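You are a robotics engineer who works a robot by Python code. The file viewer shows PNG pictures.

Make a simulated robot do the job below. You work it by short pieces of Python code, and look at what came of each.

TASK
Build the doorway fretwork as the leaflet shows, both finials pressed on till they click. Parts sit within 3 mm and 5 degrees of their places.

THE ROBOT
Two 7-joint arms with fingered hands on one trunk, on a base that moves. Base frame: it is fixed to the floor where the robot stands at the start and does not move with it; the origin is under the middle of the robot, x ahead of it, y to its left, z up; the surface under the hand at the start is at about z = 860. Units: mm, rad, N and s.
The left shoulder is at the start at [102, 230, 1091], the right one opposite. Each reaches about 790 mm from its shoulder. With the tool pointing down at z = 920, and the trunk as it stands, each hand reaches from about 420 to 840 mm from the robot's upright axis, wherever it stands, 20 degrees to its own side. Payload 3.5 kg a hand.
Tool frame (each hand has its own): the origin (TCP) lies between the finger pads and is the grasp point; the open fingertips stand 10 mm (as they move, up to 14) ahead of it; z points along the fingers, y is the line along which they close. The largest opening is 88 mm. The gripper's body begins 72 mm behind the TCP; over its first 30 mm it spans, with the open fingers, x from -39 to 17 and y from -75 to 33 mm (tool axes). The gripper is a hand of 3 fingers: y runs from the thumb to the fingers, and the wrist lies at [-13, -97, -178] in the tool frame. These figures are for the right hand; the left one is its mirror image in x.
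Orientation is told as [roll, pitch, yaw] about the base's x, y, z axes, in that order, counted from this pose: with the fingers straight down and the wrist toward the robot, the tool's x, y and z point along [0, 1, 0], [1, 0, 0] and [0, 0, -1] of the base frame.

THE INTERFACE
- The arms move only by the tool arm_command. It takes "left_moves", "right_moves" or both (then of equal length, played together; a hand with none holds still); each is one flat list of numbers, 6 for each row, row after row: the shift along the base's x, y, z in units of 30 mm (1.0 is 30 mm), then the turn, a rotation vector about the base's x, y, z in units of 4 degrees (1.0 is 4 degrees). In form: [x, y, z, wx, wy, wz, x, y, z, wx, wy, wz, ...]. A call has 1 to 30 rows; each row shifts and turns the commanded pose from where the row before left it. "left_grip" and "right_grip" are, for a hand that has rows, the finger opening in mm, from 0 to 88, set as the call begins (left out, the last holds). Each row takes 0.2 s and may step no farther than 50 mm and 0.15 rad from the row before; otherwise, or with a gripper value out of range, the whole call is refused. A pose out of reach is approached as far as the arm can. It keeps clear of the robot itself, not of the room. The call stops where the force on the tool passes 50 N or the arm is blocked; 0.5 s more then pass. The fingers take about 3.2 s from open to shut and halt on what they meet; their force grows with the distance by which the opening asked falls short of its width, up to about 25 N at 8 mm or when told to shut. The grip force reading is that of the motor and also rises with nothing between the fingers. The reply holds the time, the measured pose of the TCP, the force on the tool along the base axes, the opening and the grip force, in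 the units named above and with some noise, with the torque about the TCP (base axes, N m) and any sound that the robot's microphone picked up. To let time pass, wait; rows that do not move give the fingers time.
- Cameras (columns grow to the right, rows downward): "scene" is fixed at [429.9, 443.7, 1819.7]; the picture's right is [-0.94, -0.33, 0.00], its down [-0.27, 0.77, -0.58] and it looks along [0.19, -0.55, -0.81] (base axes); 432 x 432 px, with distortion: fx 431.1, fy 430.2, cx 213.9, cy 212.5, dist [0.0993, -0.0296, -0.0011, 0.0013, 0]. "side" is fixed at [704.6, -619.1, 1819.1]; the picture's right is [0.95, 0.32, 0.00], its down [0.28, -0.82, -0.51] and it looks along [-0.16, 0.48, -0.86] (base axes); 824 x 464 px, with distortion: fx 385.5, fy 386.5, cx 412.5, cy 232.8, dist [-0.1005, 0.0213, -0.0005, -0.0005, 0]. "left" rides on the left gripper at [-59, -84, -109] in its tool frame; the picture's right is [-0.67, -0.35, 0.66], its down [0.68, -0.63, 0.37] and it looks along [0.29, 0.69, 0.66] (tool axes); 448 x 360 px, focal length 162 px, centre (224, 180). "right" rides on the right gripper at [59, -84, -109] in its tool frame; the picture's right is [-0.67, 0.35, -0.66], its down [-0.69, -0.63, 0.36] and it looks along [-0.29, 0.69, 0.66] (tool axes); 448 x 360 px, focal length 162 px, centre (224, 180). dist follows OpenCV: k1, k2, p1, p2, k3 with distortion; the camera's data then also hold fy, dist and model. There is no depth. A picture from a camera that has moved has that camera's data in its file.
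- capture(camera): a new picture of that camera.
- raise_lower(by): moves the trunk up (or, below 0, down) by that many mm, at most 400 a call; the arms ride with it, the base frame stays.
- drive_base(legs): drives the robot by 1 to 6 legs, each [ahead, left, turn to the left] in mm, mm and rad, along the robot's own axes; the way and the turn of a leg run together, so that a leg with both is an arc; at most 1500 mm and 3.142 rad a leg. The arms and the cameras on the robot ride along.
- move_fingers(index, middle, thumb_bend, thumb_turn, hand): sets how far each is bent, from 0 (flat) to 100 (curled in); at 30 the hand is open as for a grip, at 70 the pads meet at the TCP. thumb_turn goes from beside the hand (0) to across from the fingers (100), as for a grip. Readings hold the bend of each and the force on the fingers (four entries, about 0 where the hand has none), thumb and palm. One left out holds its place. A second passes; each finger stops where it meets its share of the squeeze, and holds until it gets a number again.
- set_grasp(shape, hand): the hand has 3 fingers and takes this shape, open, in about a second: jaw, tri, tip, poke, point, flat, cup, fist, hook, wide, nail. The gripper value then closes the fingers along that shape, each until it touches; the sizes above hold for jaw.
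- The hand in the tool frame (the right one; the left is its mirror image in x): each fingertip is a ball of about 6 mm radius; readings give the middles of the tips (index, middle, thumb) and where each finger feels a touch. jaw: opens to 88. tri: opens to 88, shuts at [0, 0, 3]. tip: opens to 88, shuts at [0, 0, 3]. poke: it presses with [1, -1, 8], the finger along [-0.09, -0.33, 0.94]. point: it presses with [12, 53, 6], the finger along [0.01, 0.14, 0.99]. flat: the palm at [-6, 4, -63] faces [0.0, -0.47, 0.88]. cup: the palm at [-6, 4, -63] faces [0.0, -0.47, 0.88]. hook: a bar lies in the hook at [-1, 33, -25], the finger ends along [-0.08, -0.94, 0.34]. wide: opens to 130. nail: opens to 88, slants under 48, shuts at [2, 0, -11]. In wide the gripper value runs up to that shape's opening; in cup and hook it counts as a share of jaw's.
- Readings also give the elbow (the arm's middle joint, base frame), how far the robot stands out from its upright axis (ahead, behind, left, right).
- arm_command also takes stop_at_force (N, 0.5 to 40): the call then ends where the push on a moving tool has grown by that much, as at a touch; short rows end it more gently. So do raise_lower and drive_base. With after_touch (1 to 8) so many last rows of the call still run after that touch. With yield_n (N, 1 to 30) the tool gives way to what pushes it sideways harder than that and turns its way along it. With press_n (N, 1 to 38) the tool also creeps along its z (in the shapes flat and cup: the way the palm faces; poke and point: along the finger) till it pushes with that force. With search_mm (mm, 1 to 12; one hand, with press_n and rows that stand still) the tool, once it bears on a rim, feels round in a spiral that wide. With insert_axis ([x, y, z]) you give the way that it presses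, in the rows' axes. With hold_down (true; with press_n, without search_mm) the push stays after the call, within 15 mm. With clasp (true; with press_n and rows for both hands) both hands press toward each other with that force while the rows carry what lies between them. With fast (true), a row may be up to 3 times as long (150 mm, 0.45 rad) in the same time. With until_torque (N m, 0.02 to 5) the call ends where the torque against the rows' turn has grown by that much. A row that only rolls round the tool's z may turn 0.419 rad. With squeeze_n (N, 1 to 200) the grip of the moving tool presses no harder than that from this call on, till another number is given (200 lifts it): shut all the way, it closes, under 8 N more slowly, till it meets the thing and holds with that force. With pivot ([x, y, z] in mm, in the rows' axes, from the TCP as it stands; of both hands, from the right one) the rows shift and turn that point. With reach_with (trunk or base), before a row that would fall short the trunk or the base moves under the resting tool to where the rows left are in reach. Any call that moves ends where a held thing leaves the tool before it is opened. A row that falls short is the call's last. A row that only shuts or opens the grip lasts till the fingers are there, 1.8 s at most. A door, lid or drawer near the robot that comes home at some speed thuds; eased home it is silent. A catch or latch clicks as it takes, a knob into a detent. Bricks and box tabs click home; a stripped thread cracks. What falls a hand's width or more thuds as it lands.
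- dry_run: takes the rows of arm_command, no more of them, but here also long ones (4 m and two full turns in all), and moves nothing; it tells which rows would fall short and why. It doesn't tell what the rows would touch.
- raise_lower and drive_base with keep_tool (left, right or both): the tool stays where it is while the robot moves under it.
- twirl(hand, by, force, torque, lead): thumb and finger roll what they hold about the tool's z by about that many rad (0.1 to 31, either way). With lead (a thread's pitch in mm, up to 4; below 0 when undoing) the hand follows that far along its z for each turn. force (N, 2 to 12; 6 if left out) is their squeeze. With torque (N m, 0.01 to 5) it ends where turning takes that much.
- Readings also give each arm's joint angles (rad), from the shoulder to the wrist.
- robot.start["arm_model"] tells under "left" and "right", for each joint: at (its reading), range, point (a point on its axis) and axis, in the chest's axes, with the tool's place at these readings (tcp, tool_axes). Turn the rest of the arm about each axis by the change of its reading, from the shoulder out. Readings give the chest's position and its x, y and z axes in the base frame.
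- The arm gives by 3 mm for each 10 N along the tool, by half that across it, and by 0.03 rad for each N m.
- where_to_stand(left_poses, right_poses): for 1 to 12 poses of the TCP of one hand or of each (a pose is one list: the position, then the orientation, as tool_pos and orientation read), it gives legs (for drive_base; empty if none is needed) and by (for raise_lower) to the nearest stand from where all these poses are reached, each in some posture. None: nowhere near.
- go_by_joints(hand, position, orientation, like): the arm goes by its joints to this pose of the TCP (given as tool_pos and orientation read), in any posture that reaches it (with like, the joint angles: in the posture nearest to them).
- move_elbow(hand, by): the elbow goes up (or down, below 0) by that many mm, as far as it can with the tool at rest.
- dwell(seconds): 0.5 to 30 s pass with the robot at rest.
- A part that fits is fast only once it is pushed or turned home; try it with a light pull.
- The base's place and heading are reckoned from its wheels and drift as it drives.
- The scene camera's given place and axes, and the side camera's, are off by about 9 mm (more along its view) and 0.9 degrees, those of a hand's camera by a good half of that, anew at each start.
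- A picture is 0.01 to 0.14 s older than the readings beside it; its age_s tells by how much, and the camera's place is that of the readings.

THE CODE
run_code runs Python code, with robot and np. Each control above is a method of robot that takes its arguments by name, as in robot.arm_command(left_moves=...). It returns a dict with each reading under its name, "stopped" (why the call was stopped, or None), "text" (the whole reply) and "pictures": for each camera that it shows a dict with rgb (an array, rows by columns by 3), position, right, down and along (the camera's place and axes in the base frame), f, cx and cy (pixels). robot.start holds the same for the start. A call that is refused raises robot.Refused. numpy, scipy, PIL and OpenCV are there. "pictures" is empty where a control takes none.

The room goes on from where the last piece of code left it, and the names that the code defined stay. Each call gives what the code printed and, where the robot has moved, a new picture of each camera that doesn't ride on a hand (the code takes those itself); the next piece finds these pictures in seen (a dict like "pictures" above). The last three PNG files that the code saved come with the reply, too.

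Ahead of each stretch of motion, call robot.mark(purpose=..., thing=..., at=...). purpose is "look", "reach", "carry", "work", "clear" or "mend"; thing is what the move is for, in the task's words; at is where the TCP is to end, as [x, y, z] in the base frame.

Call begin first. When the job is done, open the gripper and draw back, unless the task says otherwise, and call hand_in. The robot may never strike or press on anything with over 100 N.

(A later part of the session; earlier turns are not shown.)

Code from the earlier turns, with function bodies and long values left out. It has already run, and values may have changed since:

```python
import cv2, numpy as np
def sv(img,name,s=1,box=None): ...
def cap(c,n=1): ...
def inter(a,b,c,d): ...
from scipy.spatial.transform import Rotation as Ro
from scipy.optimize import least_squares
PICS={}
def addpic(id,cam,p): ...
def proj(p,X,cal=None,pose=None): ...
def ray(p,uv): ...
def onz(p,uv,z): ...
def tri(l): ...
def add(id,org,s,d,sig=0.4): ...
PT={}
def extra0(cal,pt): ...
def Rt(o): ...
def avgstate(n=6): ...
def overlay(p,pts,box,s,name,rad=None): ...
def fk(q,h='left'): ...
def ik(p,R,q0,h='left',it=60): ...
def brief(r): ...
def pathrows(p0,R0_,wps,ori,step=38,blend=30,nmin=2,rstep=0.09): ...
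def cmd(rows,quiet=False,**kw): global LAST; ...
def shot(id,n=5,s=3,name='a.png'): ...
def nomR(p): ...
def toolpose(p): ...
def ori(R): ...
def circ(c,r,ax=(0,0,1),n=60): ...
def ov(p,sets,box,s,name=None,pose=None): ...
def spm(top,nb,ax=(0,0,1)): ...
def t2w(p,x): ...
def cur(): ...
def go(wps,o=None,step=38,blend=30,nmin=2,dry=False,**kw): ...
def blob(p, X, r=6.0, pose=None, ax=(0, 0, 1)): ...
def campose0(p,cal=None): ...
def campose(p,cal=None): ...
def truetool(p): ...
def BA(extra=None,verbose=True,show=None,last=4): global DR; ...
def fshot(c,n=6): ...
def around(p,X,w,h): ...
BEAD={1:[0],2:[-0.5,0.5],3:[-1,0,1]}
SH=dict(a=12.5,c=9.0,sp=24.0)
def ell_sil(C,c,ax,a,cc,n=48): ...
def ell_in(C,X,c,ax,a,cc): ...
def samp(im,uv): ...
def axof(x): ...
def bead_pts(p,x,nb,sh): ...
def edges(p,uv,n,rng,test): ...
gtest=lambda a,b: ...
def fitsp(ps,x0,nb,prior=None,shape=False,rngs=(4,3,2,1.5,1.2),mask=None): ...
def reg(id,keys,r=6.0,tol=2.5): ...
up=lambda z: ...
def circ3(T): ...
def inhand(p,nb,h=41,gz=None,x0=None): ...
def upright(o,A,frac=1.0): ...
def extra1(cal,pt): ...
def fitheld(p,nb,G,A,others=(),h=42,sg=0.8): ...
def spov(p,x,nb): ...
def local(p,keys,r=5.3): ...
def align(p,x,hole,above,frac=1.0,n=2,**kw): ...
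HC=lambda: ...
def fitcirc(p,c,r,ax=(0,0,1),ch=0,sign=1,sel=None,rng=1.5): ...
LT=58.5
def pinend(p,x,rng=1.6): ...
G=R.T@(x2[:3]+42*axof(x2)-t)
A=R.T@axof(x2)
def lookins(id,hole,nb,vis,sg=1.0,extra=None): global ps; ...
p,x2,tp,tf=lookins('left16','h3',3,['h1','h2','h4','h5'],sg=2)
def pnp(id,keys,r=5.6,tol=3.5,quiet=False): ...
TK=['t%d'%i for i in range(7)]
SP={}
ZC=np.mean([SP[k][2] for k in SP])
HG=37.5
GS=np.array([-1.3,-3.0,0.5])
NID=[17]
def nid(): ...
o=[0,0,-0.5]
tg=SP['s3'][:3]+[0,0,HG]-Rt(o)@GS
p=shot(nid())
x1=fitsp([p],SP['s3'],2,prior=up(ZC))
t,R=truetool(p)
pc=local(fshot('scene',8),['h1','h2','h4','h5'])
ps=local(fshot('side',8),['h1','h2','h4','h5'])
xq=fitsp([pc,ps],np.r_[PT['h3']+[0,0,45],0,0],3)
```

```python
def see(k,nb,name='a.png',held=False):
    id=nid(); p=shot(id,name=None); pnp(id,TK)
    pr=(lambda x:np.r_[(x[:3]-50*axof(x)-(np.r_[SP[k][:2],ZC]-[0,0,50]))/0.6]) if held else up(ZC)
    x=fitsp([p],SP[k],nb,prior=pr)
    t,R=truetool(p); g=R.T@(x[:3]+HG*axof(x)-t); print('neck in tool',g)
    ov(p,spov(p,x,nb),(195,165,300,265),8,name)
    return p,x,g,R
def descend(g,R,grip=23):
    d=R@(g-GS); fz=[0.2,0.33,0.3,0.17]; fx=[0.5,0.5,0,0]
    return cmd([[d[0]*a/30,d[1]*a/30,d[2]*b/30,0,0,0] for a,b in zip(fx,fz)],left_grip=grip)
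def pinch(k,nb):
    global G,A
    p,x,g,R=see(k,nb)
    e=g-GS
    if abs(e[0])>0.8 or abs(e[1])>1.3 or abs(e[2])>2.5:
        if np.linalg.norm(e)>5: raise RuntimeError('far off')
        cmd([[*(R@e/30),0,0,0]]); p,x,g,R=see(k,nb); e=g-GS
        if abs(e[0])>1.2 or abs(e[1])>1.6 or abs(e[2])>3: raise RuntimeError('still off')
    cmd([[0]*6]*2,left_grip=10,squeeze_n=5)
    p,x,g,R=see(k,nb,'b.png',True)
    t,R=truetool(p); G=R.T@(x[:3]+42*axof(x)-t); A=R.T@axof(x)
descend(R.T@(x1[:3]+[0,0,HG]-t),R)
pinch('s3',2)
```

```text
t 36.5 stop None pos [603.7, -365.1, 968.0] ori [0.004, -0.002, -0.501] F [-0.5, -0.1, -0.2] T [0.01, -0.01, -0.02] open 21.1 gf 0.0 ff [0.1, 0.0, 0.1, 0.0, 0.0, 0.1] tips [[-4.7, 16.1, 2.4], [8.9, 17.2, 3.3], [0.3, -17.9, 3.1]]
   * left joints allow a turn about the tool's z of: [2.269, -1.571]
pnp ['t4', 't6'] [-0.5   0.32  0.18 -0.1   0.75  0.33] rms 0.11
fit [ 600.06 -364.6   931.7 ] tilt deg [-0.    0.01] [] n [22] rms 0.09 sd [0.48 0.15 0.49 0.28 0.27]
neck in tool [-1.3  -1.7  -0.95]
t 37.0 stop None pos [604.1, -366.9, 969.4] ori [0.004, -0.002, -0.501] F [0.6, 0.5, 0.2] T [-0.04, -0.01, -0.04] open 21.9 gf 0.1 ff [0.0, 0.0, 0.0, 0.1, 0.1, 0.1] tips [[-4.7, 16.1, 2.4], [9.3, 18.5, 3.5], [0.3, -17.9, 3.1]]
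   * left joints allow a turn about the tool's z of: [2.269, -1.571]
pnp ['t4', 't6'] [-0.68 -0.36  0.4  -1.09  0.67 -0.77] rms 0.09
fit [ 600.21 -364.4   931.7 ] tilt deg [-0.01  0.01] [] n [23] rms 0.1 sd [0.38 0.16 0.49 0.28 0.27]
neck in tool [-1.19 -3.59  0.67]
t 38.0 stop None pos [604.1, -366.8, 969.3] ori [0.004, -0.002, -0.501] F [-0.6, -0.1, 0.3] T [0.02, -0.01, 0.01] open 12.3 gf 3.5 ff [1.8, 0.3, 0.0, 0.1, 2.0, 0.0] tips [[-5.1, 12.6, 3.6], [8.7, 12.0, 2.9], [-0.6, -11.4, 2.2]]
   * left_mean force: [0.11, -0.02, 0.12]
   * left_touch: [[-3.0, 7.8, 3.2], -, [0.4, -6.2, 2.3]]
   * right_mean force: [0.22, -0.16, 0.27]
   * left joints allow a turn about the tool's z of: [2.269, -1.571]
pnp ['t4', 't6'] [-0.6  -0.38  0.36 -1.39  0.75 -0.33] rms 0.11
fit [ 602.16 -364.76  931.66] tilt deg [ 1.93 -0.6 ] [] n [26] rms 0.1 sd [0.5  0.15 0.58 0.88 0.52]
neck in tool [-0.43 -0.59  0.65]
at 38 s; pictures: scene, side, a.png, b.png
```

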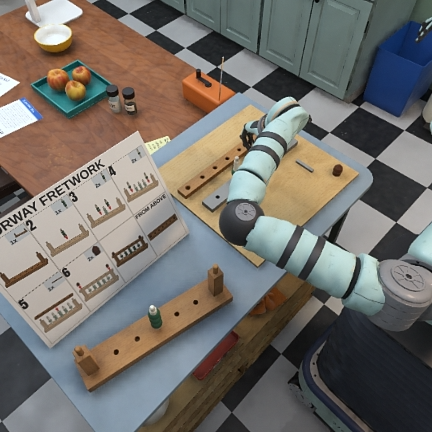

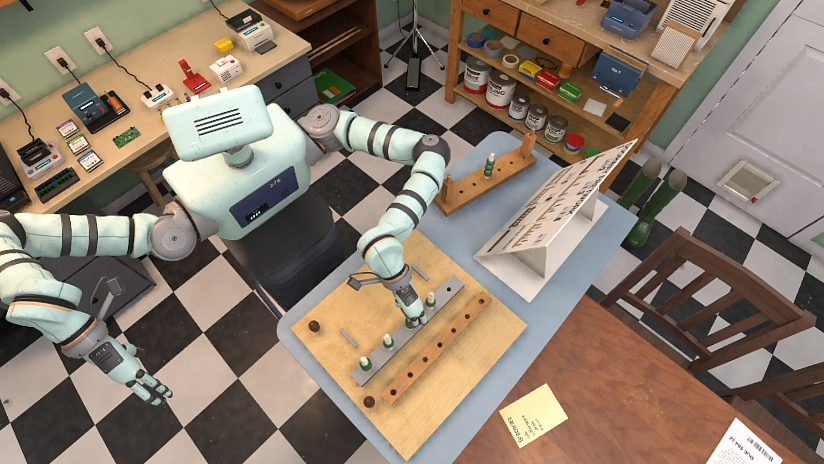

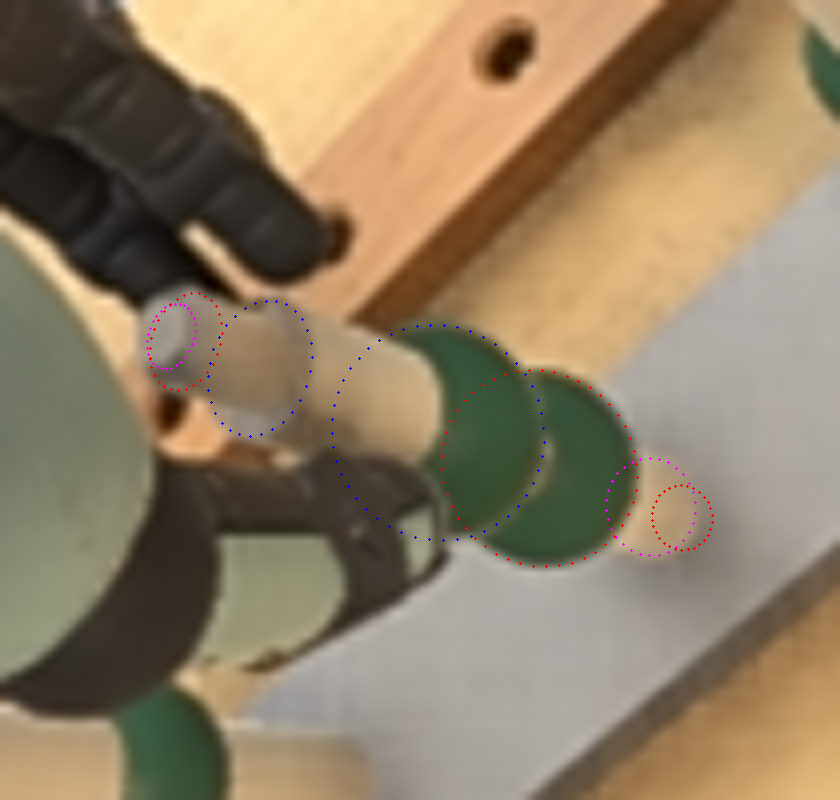

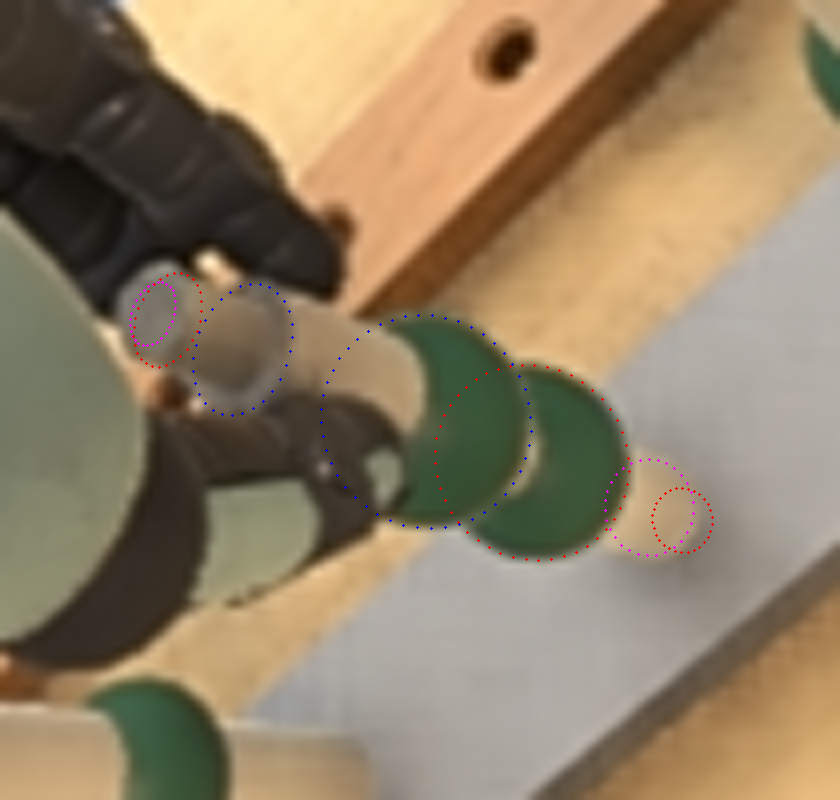

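```python
GS=np.array([-1.3,-2.0,0.5])
def body_pts(p,x,nb,bottom=True):
    C,R=campose(p); a=axof(x); c=x[:3]; w=np.cross(a,c-C); w/=np.linalg.norm(w); f=np.cross(w,a); f*=np.sign(f@(c-C))
    h0=12*(nb-1)+12; X=[];Y=[]
    for h in list(np.arange(h0+2,45,3.))+list(np.arange(-44,-h0-4,3.))+[51,54,56.5]:
        r=7.4 if abs(h)<=45 else 5.0
        for s in(-1,1): X.append(c+a*h+s*r*w); Y.append(X[-1]+a*0.5)
    for h,sg in[(LT-1.2,1)]+([(-(LT-1.2),-1)] if bottom else []):
        for th in np.linspace(-1.3,1.3,11):
            g=lambda th:c+a*h+5.0*(sg*f*np.cos(th)+w*np.sin(th)); X.append(g(th)); Y.append(g(th+0.05))
    X=np.array(X); uv=proj(p,X); tg=proj(p,np.array(Y))-uv; n=np.c_[tg[:,1],-tg[:,0]]; n/=np.linalg.norm(n,axis=1)[:,None]
    ctr=proj(p,c+np.outer((X-c)@a,a)); n*=np.sign(((uv-ctr)*n).sum(1))[:,None]
    v=np.ones(len(X),bool)
    for k in BEAD[nb]:
        cb=c+a*24*k; v&=(ell_in(C,X,cb,a,12.5,12.5)>1.15)|((X-cb)@a>0)
    return uv,n,v
def cream(I): return (I[:,0]>I[:,1])&(I[:,1]>I[:,2])&(I[:,2]>0.56*I[:,0])&(I[:,0]>105)
def edges2(p,uv,n,rng):
    s=np.arange(-rng-2,rng+2.01,0.1); Q=uv[:,None]+n[:,None]*s[None,:,None]
    I=np.stack([samp(p['rgb'][...,k],Q) for k in range(3)],-1)
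    g=np.linalg.norm(np.gradient(I,axis=1),axis=2); g[:,np.abs(s)>rng]=-1
    k=g.argmax(1); ii=np.arange(len(k)); a,b=I[ii,k-14],I[ii,k+14]
    return Q[ii,k],cream(a)&~cream(b)&(np.linalg.norm(a-b,axis=1)>40)&(np.abs(s[k])<rng-0.15)
def fit2(ps,x0,nb,prior,bottom=True,rngs=(1.8,1.3,1.0)):
    x=np.array(x0,float)
    for rng in rngs:
        D=[]
        for p in ps:
            uv,n,v=bead_pts(p,x,nb,SH); E,ok=edges(p,uv,n,rng,gtest); u2,n2,v2=body_pts(p,x,nb,bottom); E2,ok2=edges2(p,u2,n2,rng)
            D.append((E,n,ok&v,E2,n2,ok2&v2))
        def res(x):
            r=[]
            for p,(E,n,ok,E2,n2,ok2) in zip(ps,D):
                r+=[((bead_pts(p,x,nb,SH)[0]-E)*n).sum(1)[ok]/0.3,((body_pts(p,x,nb,bottom)[0]-E2)*n2).sum(1)[ok2]/(0.3 if p['cam']=='left' else 0.45)]
            r=np.concatenate(r); r=r/(1+r*r)**0.25*0.5
            return np.r_[r,prior(x)]
        s=least_squares(res,x,x_scale='jac'); x=s.x
    print('fit2',x[:3],'tilt',np.degrees(x[3:5]),'n',[(int(d[2].sum()),int(d[5].sum())) for d in D],'rms',round(np.sqrt(np.mean(s.fun**2))*0.6,2))
    return x
def lookins(hole,nb,vis,sg=1.0,bottom=True):
    global ps,G,A
    id=nid(); p=shot(id,name=None); pnp(id,vis+['t0','t1'],r=5.3)
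    ps=local(fshot('side',8),vis)
    t,R=truetool(p); gw=t+R@G; a=R@A
    pr=lambda x:np.r_[R.T@(x[:3]+42*axof(x)-gw)/[0.8,0.8,sg],(x[3:5]-a[:2]/a[2])/0.03]
    x=fitsp([p,ps],np.r_[gw-42*a,a[:2]/a[2]],nb,prior=pr,rngs=(3,2,1.5))
    x=fit2([p,ps],x,nb,pr,bottom); tf=x[:3]-LT*axof(x); tp=pinend(p,x) if bottom else tf
    G0=G; G=R.T@(x[:3]+42*axof(x)-t); A=R.T@axof(x)
    print('G',G0,'->',G,'| err fit',PT[hole]-tf,'err pin edge',PT[hole]-tp)
    ov(p,spov(p,x,nb)[:nb]+[circ(x[:3]+axof(x)*57.3,5,axof(x),24),circ(tf+[0,0,1.2],5,n=24)]+HC(),(200,180,330,260),10,'a.png')
    ov(ps,[],around(ps,x[:3]-[0,0,10],24,24),14,'b.png')
    return p,x,tp,tf
def carry(hole,yaw,thing,above=16,zt=1118):
    t,R=cur(); o=upright([0,0,yaw],A,1.0); tg=PT[hole]+[0,0,above]-Rt(o)@(G-(42+LT)*A)
    robot.mark(purpose="carry",thing=thing,at=[float(tg[0]),float(tg[1]),float(tg[2]-above-13.5)])
    cmd([[0,0,v/30,0,0,0] for v in(3,6,9)],quiet=True)
    return go([[t[0],t[1],zt],[tg[0],tg[1],zt],tg],o,step=36,blend=38)
def carry(hole,yaw,thing,above=16,zt=1118):
    t,R=cur(); o=upright([0,0,yaw],A,1.0); tg=PT[hole]+[0,0,above]-Rt(o)@(G-(42+LT)*A)
    robot.mark(purpose="carry",thing=thing,at=[float(tg[0]),float(tg[1]),float(tg[2]-above-13.5)])
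    return go([[t[0],t[1],zt],[tg[0],tg[1],zt],tg],o,step=36,blend=38)
r=carry('h2',-0.6,"two-bead spindle")
p,x2,tp,tf=lookins('h2',2,['h1','h4','h5'])
sv(p['rgb'],'c.png',2)
```

```text
t 44.5 stop None pos [698.6, 187.8, 998.4] ori [0.004, -0.038, -0.605] F [0.4, 0.0, 0.0] T [0.04, -0.01, -0.01] open 8.0 gf 0.7 ff [0.8, 0.5, 0.0, 0.0, 1.2, 0.0] tips [[-5.7, 12.5, 3.5], [9.1, 11.0, 2.4], [0.0, -10.2, 3.5]]
   * left_touch: [[-3.2, 8.2, 4.1], [6.5, 6.8, 2.8], [-0.3, -6.3, 3.4]]
   * left joints allow a turn about the tool's z of: [0.349, -2.094]
   cam-derived [699.23 188.07 999.58] [0.0048, -0.0406, -0.6025] aim [699.8  188.72 999.38]
pnp ['h1', 'h4', 'h5', 't0'] [-0.61  0.48 -0.36 -0.16  1.32 -0.14] rms 0.07
local shift [0.05 0.  ] 3 [0.11 0.04]
fit [698.59 189.73 960.58] tilt deg [-0.97 -1.37] [] n [19, 43] rms 0.15 sd [0.27 0.17 0.5  0.74 0.61]
fit2 [698.56 189.63 960.64] tilt [-1.41 -1.55] n [(19, 25), (42, 30)] rms 0.18
pin end corr [ 0.48 -1.13] 18 0.41
G [-0.38 -0.42 -3.85] -> [-0.54 -0.63 -3.56] | err fit [ -0.91  -2.51 -15.48] err pin edge [ -1.38  -1.38 -15.48]
at 44 s; pictures: scene, side, a.png, b.png, c.png
```

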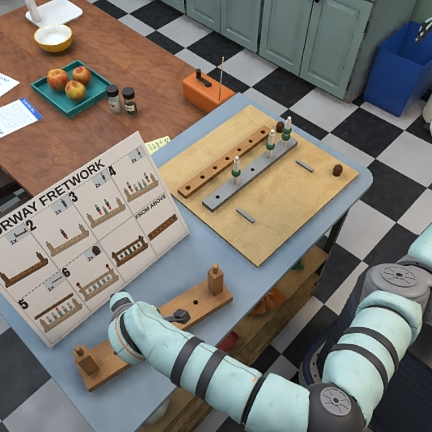

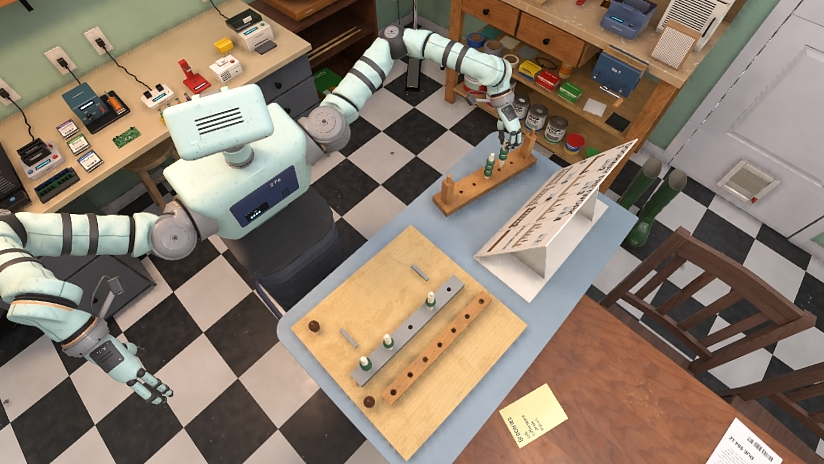

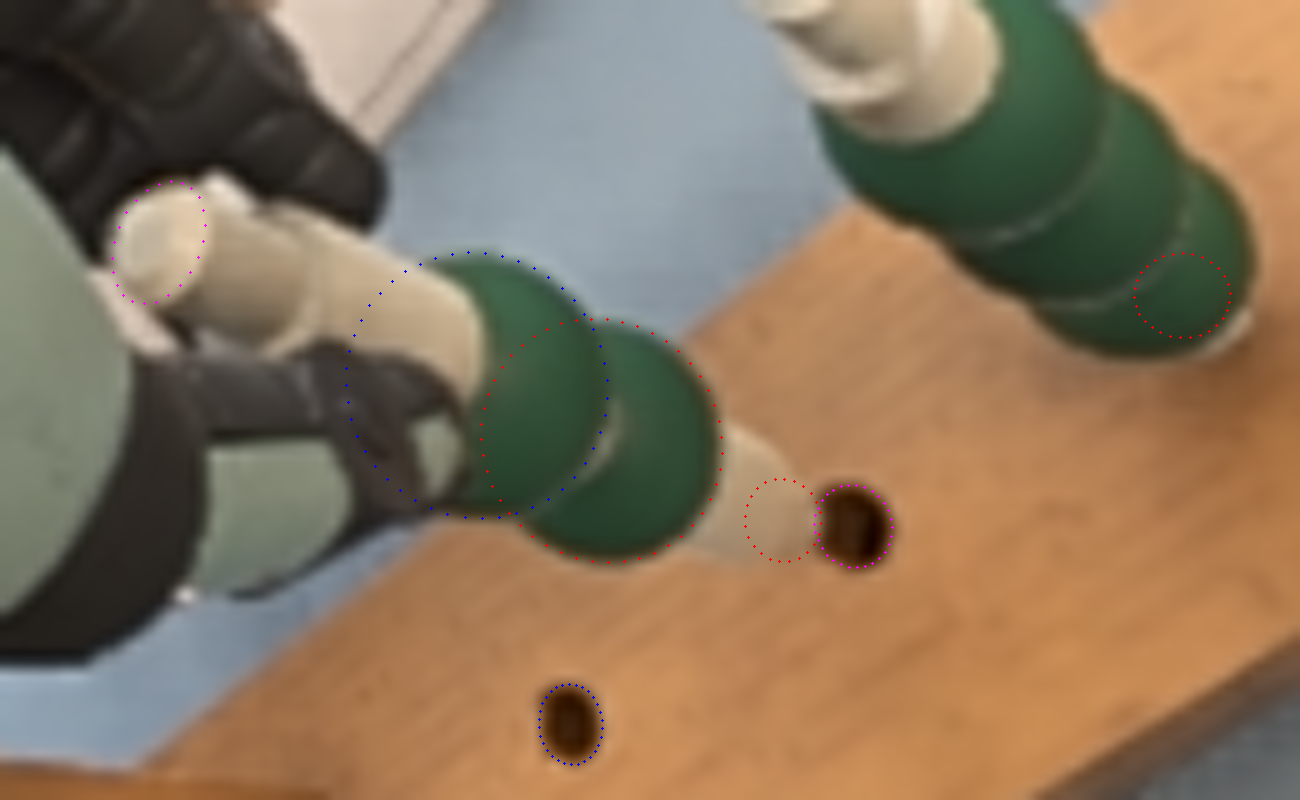

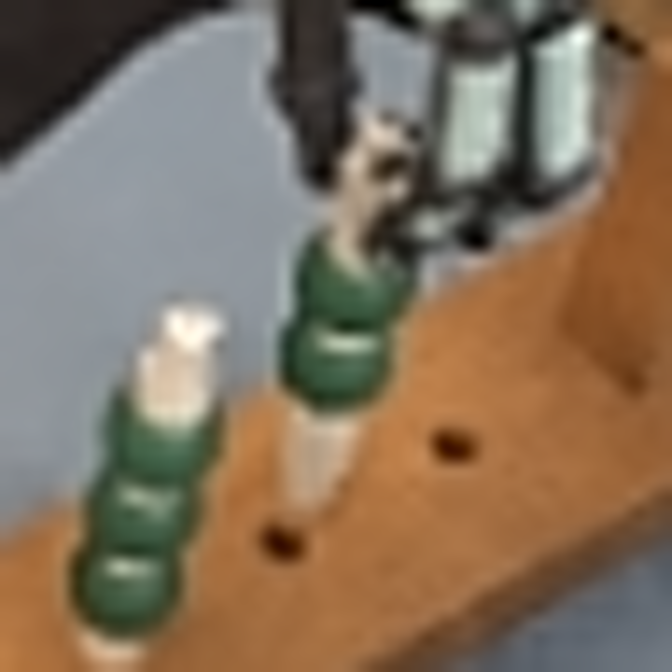

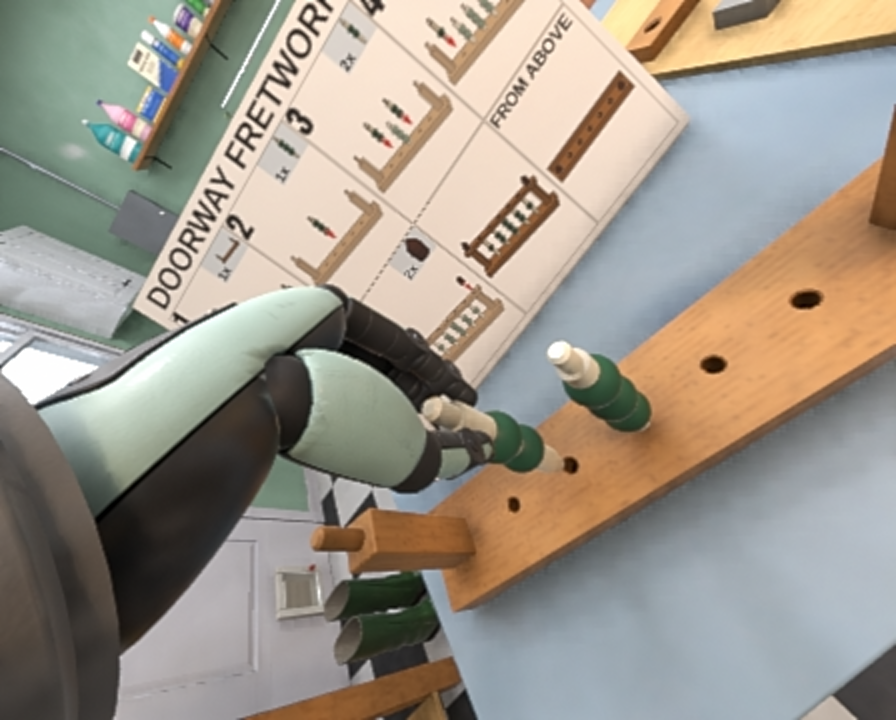

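```python
def near(hole,tf,above=2.2):
    e=PT[hole]+[0,0,above]-tf
    return cmd([[e[0]/30,e[1]/30,0.5*e[2]/30,0,0,0],[0,0,0.5*e[2]/30,0,0,0]])
near('h2',tf)
p,x2,tp,tf=lookins('h2',2,['h1','h4','h5'])
```

```text
t 45.8 stop None pos [696.8, 185.0, 985.0] ori [0.004, -0.038, -0.605] F [0.2, -0.1, -0.3] T [0.04, 0.02, -0.02] open 8.0 gf 0.1 ff [0.7, 0.5, 0.0, 0.0, 1.2, 0.0] tips [[-5.7, 12.5, 3.5], [9.1, 11.0, 2.4], [0.0, -10.2, 3.5]]
   * left_touch: [[-2.8, 7.7, 4.3], [5.4, 6.9, 3.7], [-0.2, -5.8, 3.7]]
   * left joints allow a turn about the tool's z of: [0.349, -2.094]
pnp ['h1', 'h4', 'h5'] [-0.    0.77  0.22  0.96 -0.04  0.86] rms 0.04
local shift [0.04 0.01] 3 [0.09 0.03]
fit [696.16 185.12 947.26] tilt deg [-1.17 -1.63] [] n [16, 37] rms 0.1 sd [0.3  0.17 0.52 0.78 0.62]
fit2 [696.11 185.07 947.43] tilt [-1.41 -1.46] n [(16, 23), (37, 32)] rms 0.16
pin end corr [0.58 0.69] 18 0.5
G [-0.54 -0.63 -3.56] -> [-0.77 -0.96 -4.13] | err fit [ 1.54  2.13 -2.26] err pin edge [ 0.96  1.45 -2.26]
at 46 s; pictures: scene, side, a.png, b.png
```

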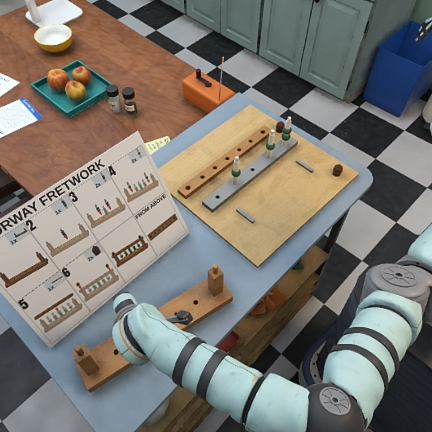

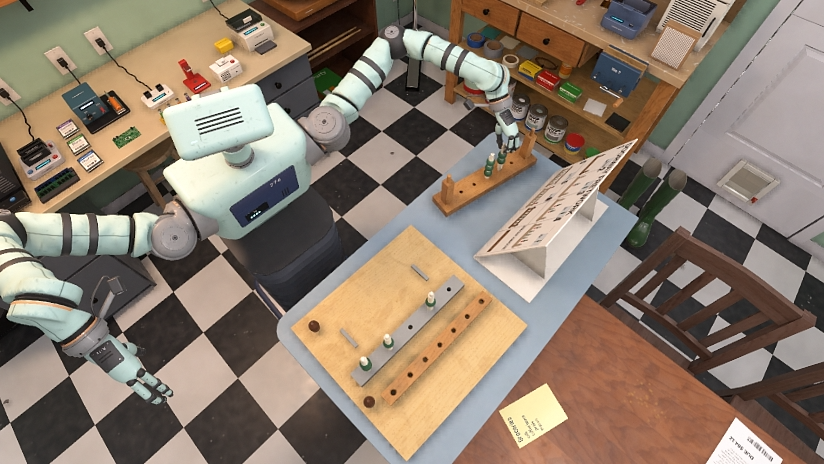

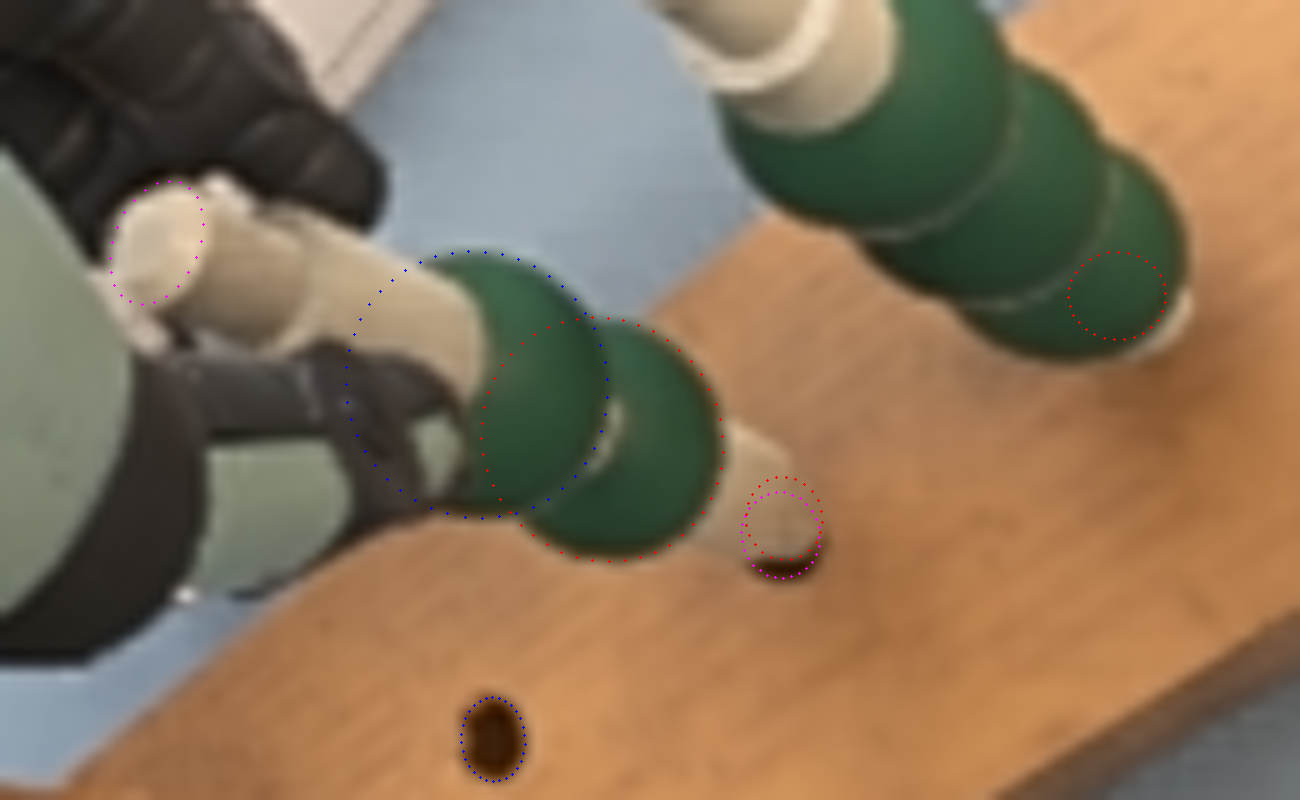

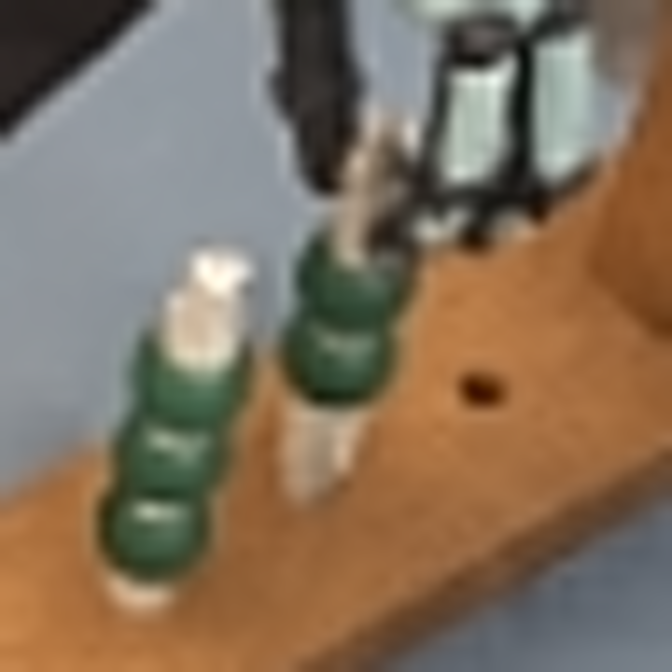

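```python
def trim(hole,nb,vis,tf,tol=0.9,n=3):
    global p,x2
    for i in range(n):
        e=PT[hole]-tf
        if np.linalg.norm(e[:2])<tol: return tf,True
        dz=min(0,e[2]+2.0)
        cmd([[0.8*e[0]/30,0.8*e[1]/30,dz/30,0,0,0]])
        p,x2,tp,tf=lookins(hole,nb,vis)
    return tf,np.linalg.norm((PT[hole]-tf)[:2])<tol
def enter(hole,nb,vis,tf):
    global p,x2
    e=PT[hole]-tf; dz=e[2]-4
    cmd([[0.5*e[0]/30,0.5*e[1]/30,dz/120,0,0,0]]+[[0,0,dz/120,0,0,0]]*3,stop_at_force=2)
    p,x2,tp,tf=lookins(hole,nb,vis,sg=3,bottom=False)
    return tf
vis=['h1','h4','h5']
tf,ok=trim('h2',2,vis,tf)
if ok: tf=enter('h2',2,vis,tf)
```

```text
t 46.2 stop None pos [697.7, 185.0, 985.3] ori [0.004, -0.038, -0.605] F [0.1, -0.3, 0.7] T [0.03, 0.05, -0.01] open 8.0 gf 0.4 ff [0.9, 0.5, 0.0, 0.0, 1.2, 0.0] tips [[-5.7, 12.5, 3.5], [9.1, 11.0, 2.4], [0.0, -10.2, 3.5]]
   * left_touch: [[-3.0, 7.4, 3.4], [6.3, 7.4, 3.6], [-0.2, -5.7, 3.4]]
   * left joints allow a turn about the tool's z of: [0.349, -2.094]
pnp ['h1', 'h4', 'h5'] [ 0.75 -0.52 -0.03 -0.74 -1.11 -0.43] rms 0.04
local shift [0.04 0.01] 3 [0.09 0.03]
fit [697.33 186.9  947.57] tilt deg [-1.57 -1.68] [] n [17, 35] rms 0.1 sd [0.31 0.17 0.54 0.8  0.63]
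fit2 [697.3  186.87 947.81] tilt [-1.71 -1.73] n [(19, 28), (35, 27)] rms 0.15
pin end corr [-0.03  0.  ] 18 0.16
G [-0.77 -0.96 -4.13] -> [-0.81 -0.99 -3.99] | err fit [ 0.06  0.06 -2.65] err pin edge [ 0.09  0.06 -2.65]
t 47.4 stop None pos [699.0, 185.5, 976.4] ori [0.004, -0.038, -0.605] F [0.1, 0.3, -0.2] T [-0.01, 0.0, -0.03] open 8.0 gf 0.2 ff [0.8, 0.5, 0.0, 0.1, 1.4, 0.0] tips [[-5.7, 12.5, 3.5], [9.1, 11.0, 2.4], [0.0, -10.2, 3.5]]
   * left_touch: [[-2.5, 7.5, 4.2], [6.6, 7.4, 3.8], [-0.1, -5.9, 2.8]]
   * left joints allow a turn about the tool's z of: [0.349, -2.094]
pnp ['h1', 'h4', 'h5'] [-0.6   0.68  0.07  0.67  1.04  0.9 ] rms 0.05
local shift [0.05 0.01] 3 [0.09 0.04]
fit [698.18 187.78 938.97] tilt deg [-1.17 -1.6 ] [] n [16, 35] rms 0.1 sd [0.35 0.17 0.64 0.85 0.63]
fit2 [698.15 187.66 939.6 ] tilt [-0.7  -1.43] n [(16, 18), (32, 23)] rms 0.18
G [-0.81 -0.99 -3.99] -> [-0.65 -0.81 -3.79] | err fit [ 0.23 -0.43  5.58] err pin edge [ 0.23 -0.43  5.58]
at 47 s; pictures: scene, side, a.png, b.png
```

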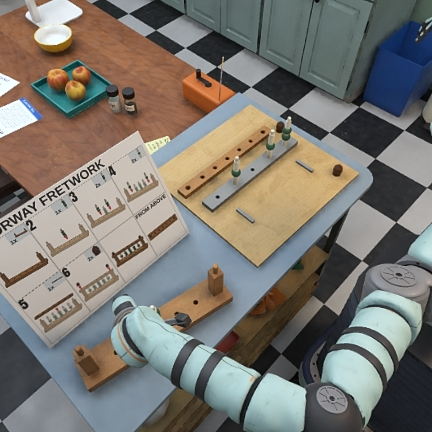

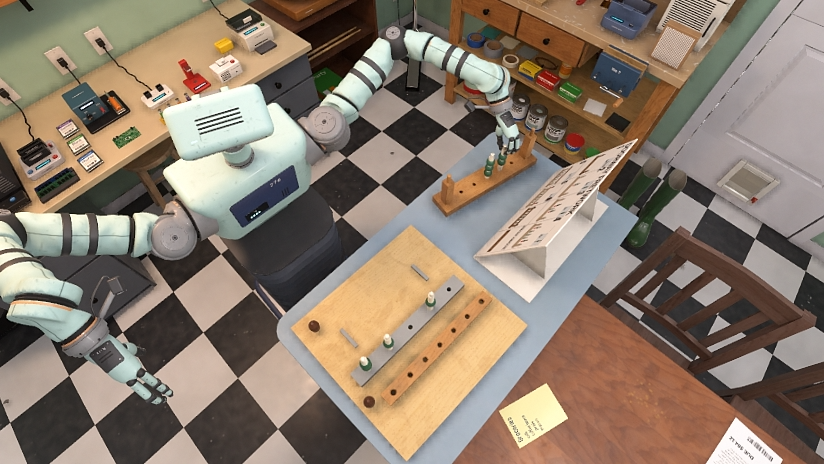

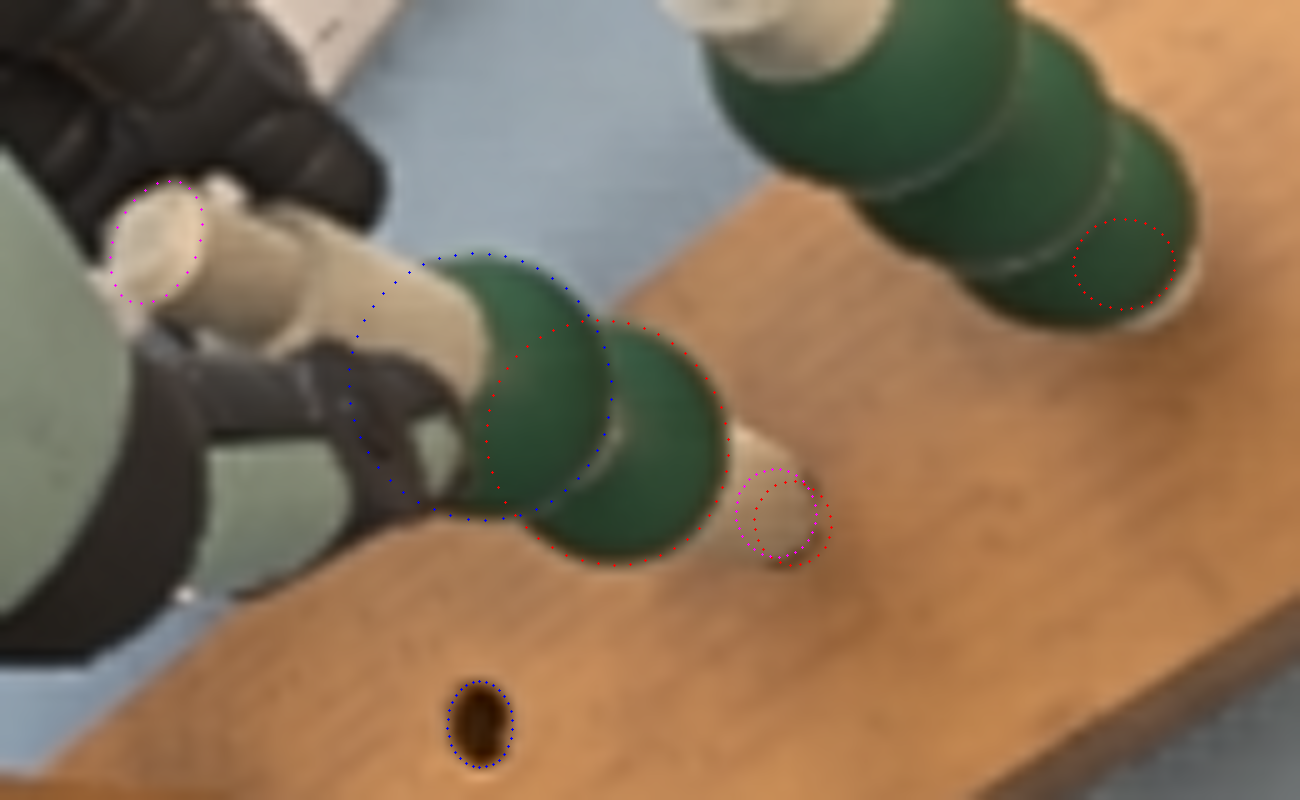

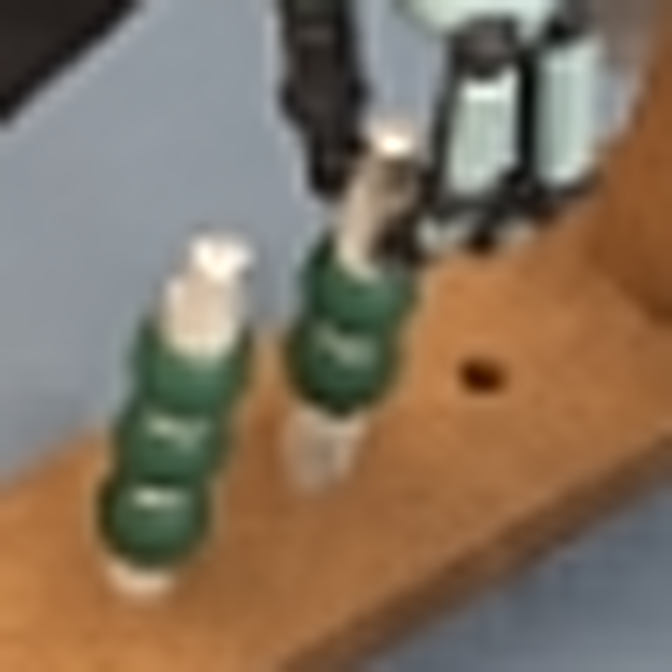

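```python
print('antenna tip',tri([(PICS['scene0'],(222.5,57)),(PICS['left1'],(708/3,214/3)),(PICS['left18'],(687/3,80/3))]))
def seat(hole,nb,vis):
    global p,x2
    e=PT[hole]+[0,0,45+38-1.5]-(x2[:3]+38*axof(x2)); n=5
    cmd([[e[0]/90,e[1]/90,e[2]/30/n,0,0,0]]*3+[[0,0,e[2]/30/n,0,0,0]]*2,stop_at_force=2.5)
    p,x2,tp,tf=lookins(hole,nb,vis,sg=3,bottom=False)
    gap=(x2[:3]-45*axof(x2))-PT[hole]; print('shoulder over base',gap); return gap[2]
def leave_to(k,nb,yaw,old,new,via):
    t,R=cur()
    robot.mark(purpose="clear",thing=old,at=[float(t[0]),float(t[1]),1040])
    cmd([[0]*6]*2,left_grip=30,quiet=True)
    o=[0,0,yaw]; tg=SP[k][:3]+[0,0,HG]-Rt(o)@GS
    robot.mark(purpose="reach",thing=new,at=[float(v) for v in tg])
    go([[t[0],t[1],1055],[tg[0],tg[1],1055],tg+[0,0,36]],o,step=44,blend=38)
    p,x,g,R=see(k,nb); return g,R
def standing(d,vis):
    pc=local(fshot('scene',8),vis); ps=local(fshot('side',8),vis)
    for h,nb in d.items():
        xq=fitsp([pc,ps],np.r_[PT[h]+[0,0,45],0,0],nb,prior=lambda x:x[3:5]/0.03,rngs=(2,1.5,1.2)); print(h,xq[:3]-PT[h])
    sv(pc['rgb'],'b.png',6,(60,255,245,400)); sv(ps['rgb'],'c.png',8,(420,120,550,225))
gap=seat('h2',2,vis)
if gap<1.3:
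    g,R=leave_to('s5',2,-0.6,"two-bead spindle","two-bead spindle",None)
    standing({'h2':2,'h3':3},vis)
```

```text
antenna tip [ 792.66 -661.83 1009.99]
t 48.7 stop None pos [699.7, 186.6, 969.3] ori [0.004, -0.038, -0.605] F [0.6, 0.5, 0.7] T [0.01, -0.03, -0.02] open 8.0 gf 0.1 ff [1.0, 0.6, 0.0, 0.0, 1.3, 0.0] tips [[-5.7, 12.5, 3.5], [9.1, 11.0, 2.4], [0.0, -10.2, 3.5]]
   * left_touch: [[-3.7, 7.9, 4.6], [5.9, 7.3, 2.5], [0.4, -5.6, 2.9]]
   * left joints allow a turn about the tool's z of: [0.349, -2.094]
pnp ['h1', 'h4', 'h5'] [ 0.46 -0.29  0.06 -0.9  -0.34  1.09] rms 0.04
local shift [0.05 0.01] 3 [0.1  0.03]
fit [699.25 188.32 932.18] tilt deg [-0.36 -0.82] [] n [16, 35] rms 0.1 sd [0.32 0.17 0.57 0.79 0.63]
fit2 [699.17 188.28 932.6 ] tilt [ 0.22 -0.85] n [(16, 17), (34, 23)] rms 0.17
G [-0.65 -0.81 -3.79] -> [-0.42 -0.42 -4.88] | err fit [ 0.14 -0.45 12.6 ] err pin edge [ 0.14 -0.45 12.6 ]
shoulder over base [-0.09  0.25  0.9 ]
t 56.3 stop None pos [543.6, -487.9, 1004.5] ori [0.004, 0.002, -0.601] F [0.1, 1.0, -0.6] T [-0.03, 0.01, -0.03] open 29.9 gf 0.1 ff [0.0, 0.1, 0.0, 0.0, 0.0, 0.0] tips [[-5.2, 20.9, 4.0], [9.1, 21.2, 3.7], [-0.4, -21.0, 1.1]]
   * left joints allow a turn about the tool's z of: [1.745, -0.873]
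   cam-derived [ 543.51 -486.84 1004.76] [0.0056, -0.0003, -0.5989] aim [ 541.07 -490.37 1005.85]
pnp ['t0', 't1', 't2', 't5', 't6'] [-0.22 -0.97  0.09 -0.63 -0.17 -0.88] rms 0.1
fit [ 538.89 -490.37  931.75] tilt deg [ 0.   -0.03] [] n [36] rms 0.08 sd [0.31 0.14 0.49 0.28 0.26]
neck in tool [-4.68 -2.31 35.59]
local shift [ 0.04 -0.04] 3 [0.08 0.03]
local shift [0.04 0.01] 3 [0.09 0.03]
fit [699.14 188.86 932.24] tilt deg [0.18 0.42] [] n [26, 36] rms 0.1 sd [0.29 0.38 0.72 1.08 1.27]
h2 [ 0.05  0.16 45.53]
fit [668.89 148.92 932.06] tilt deg [ 0.22 -0.23] [] n [27, 55] rms 0.1 sd [0.25 0.47 0.78 0.64 0.96]
h3 [-0.23  0.23 45.37]
at 56 s; pictures: scene, side, a.png, b.png, c.png
```

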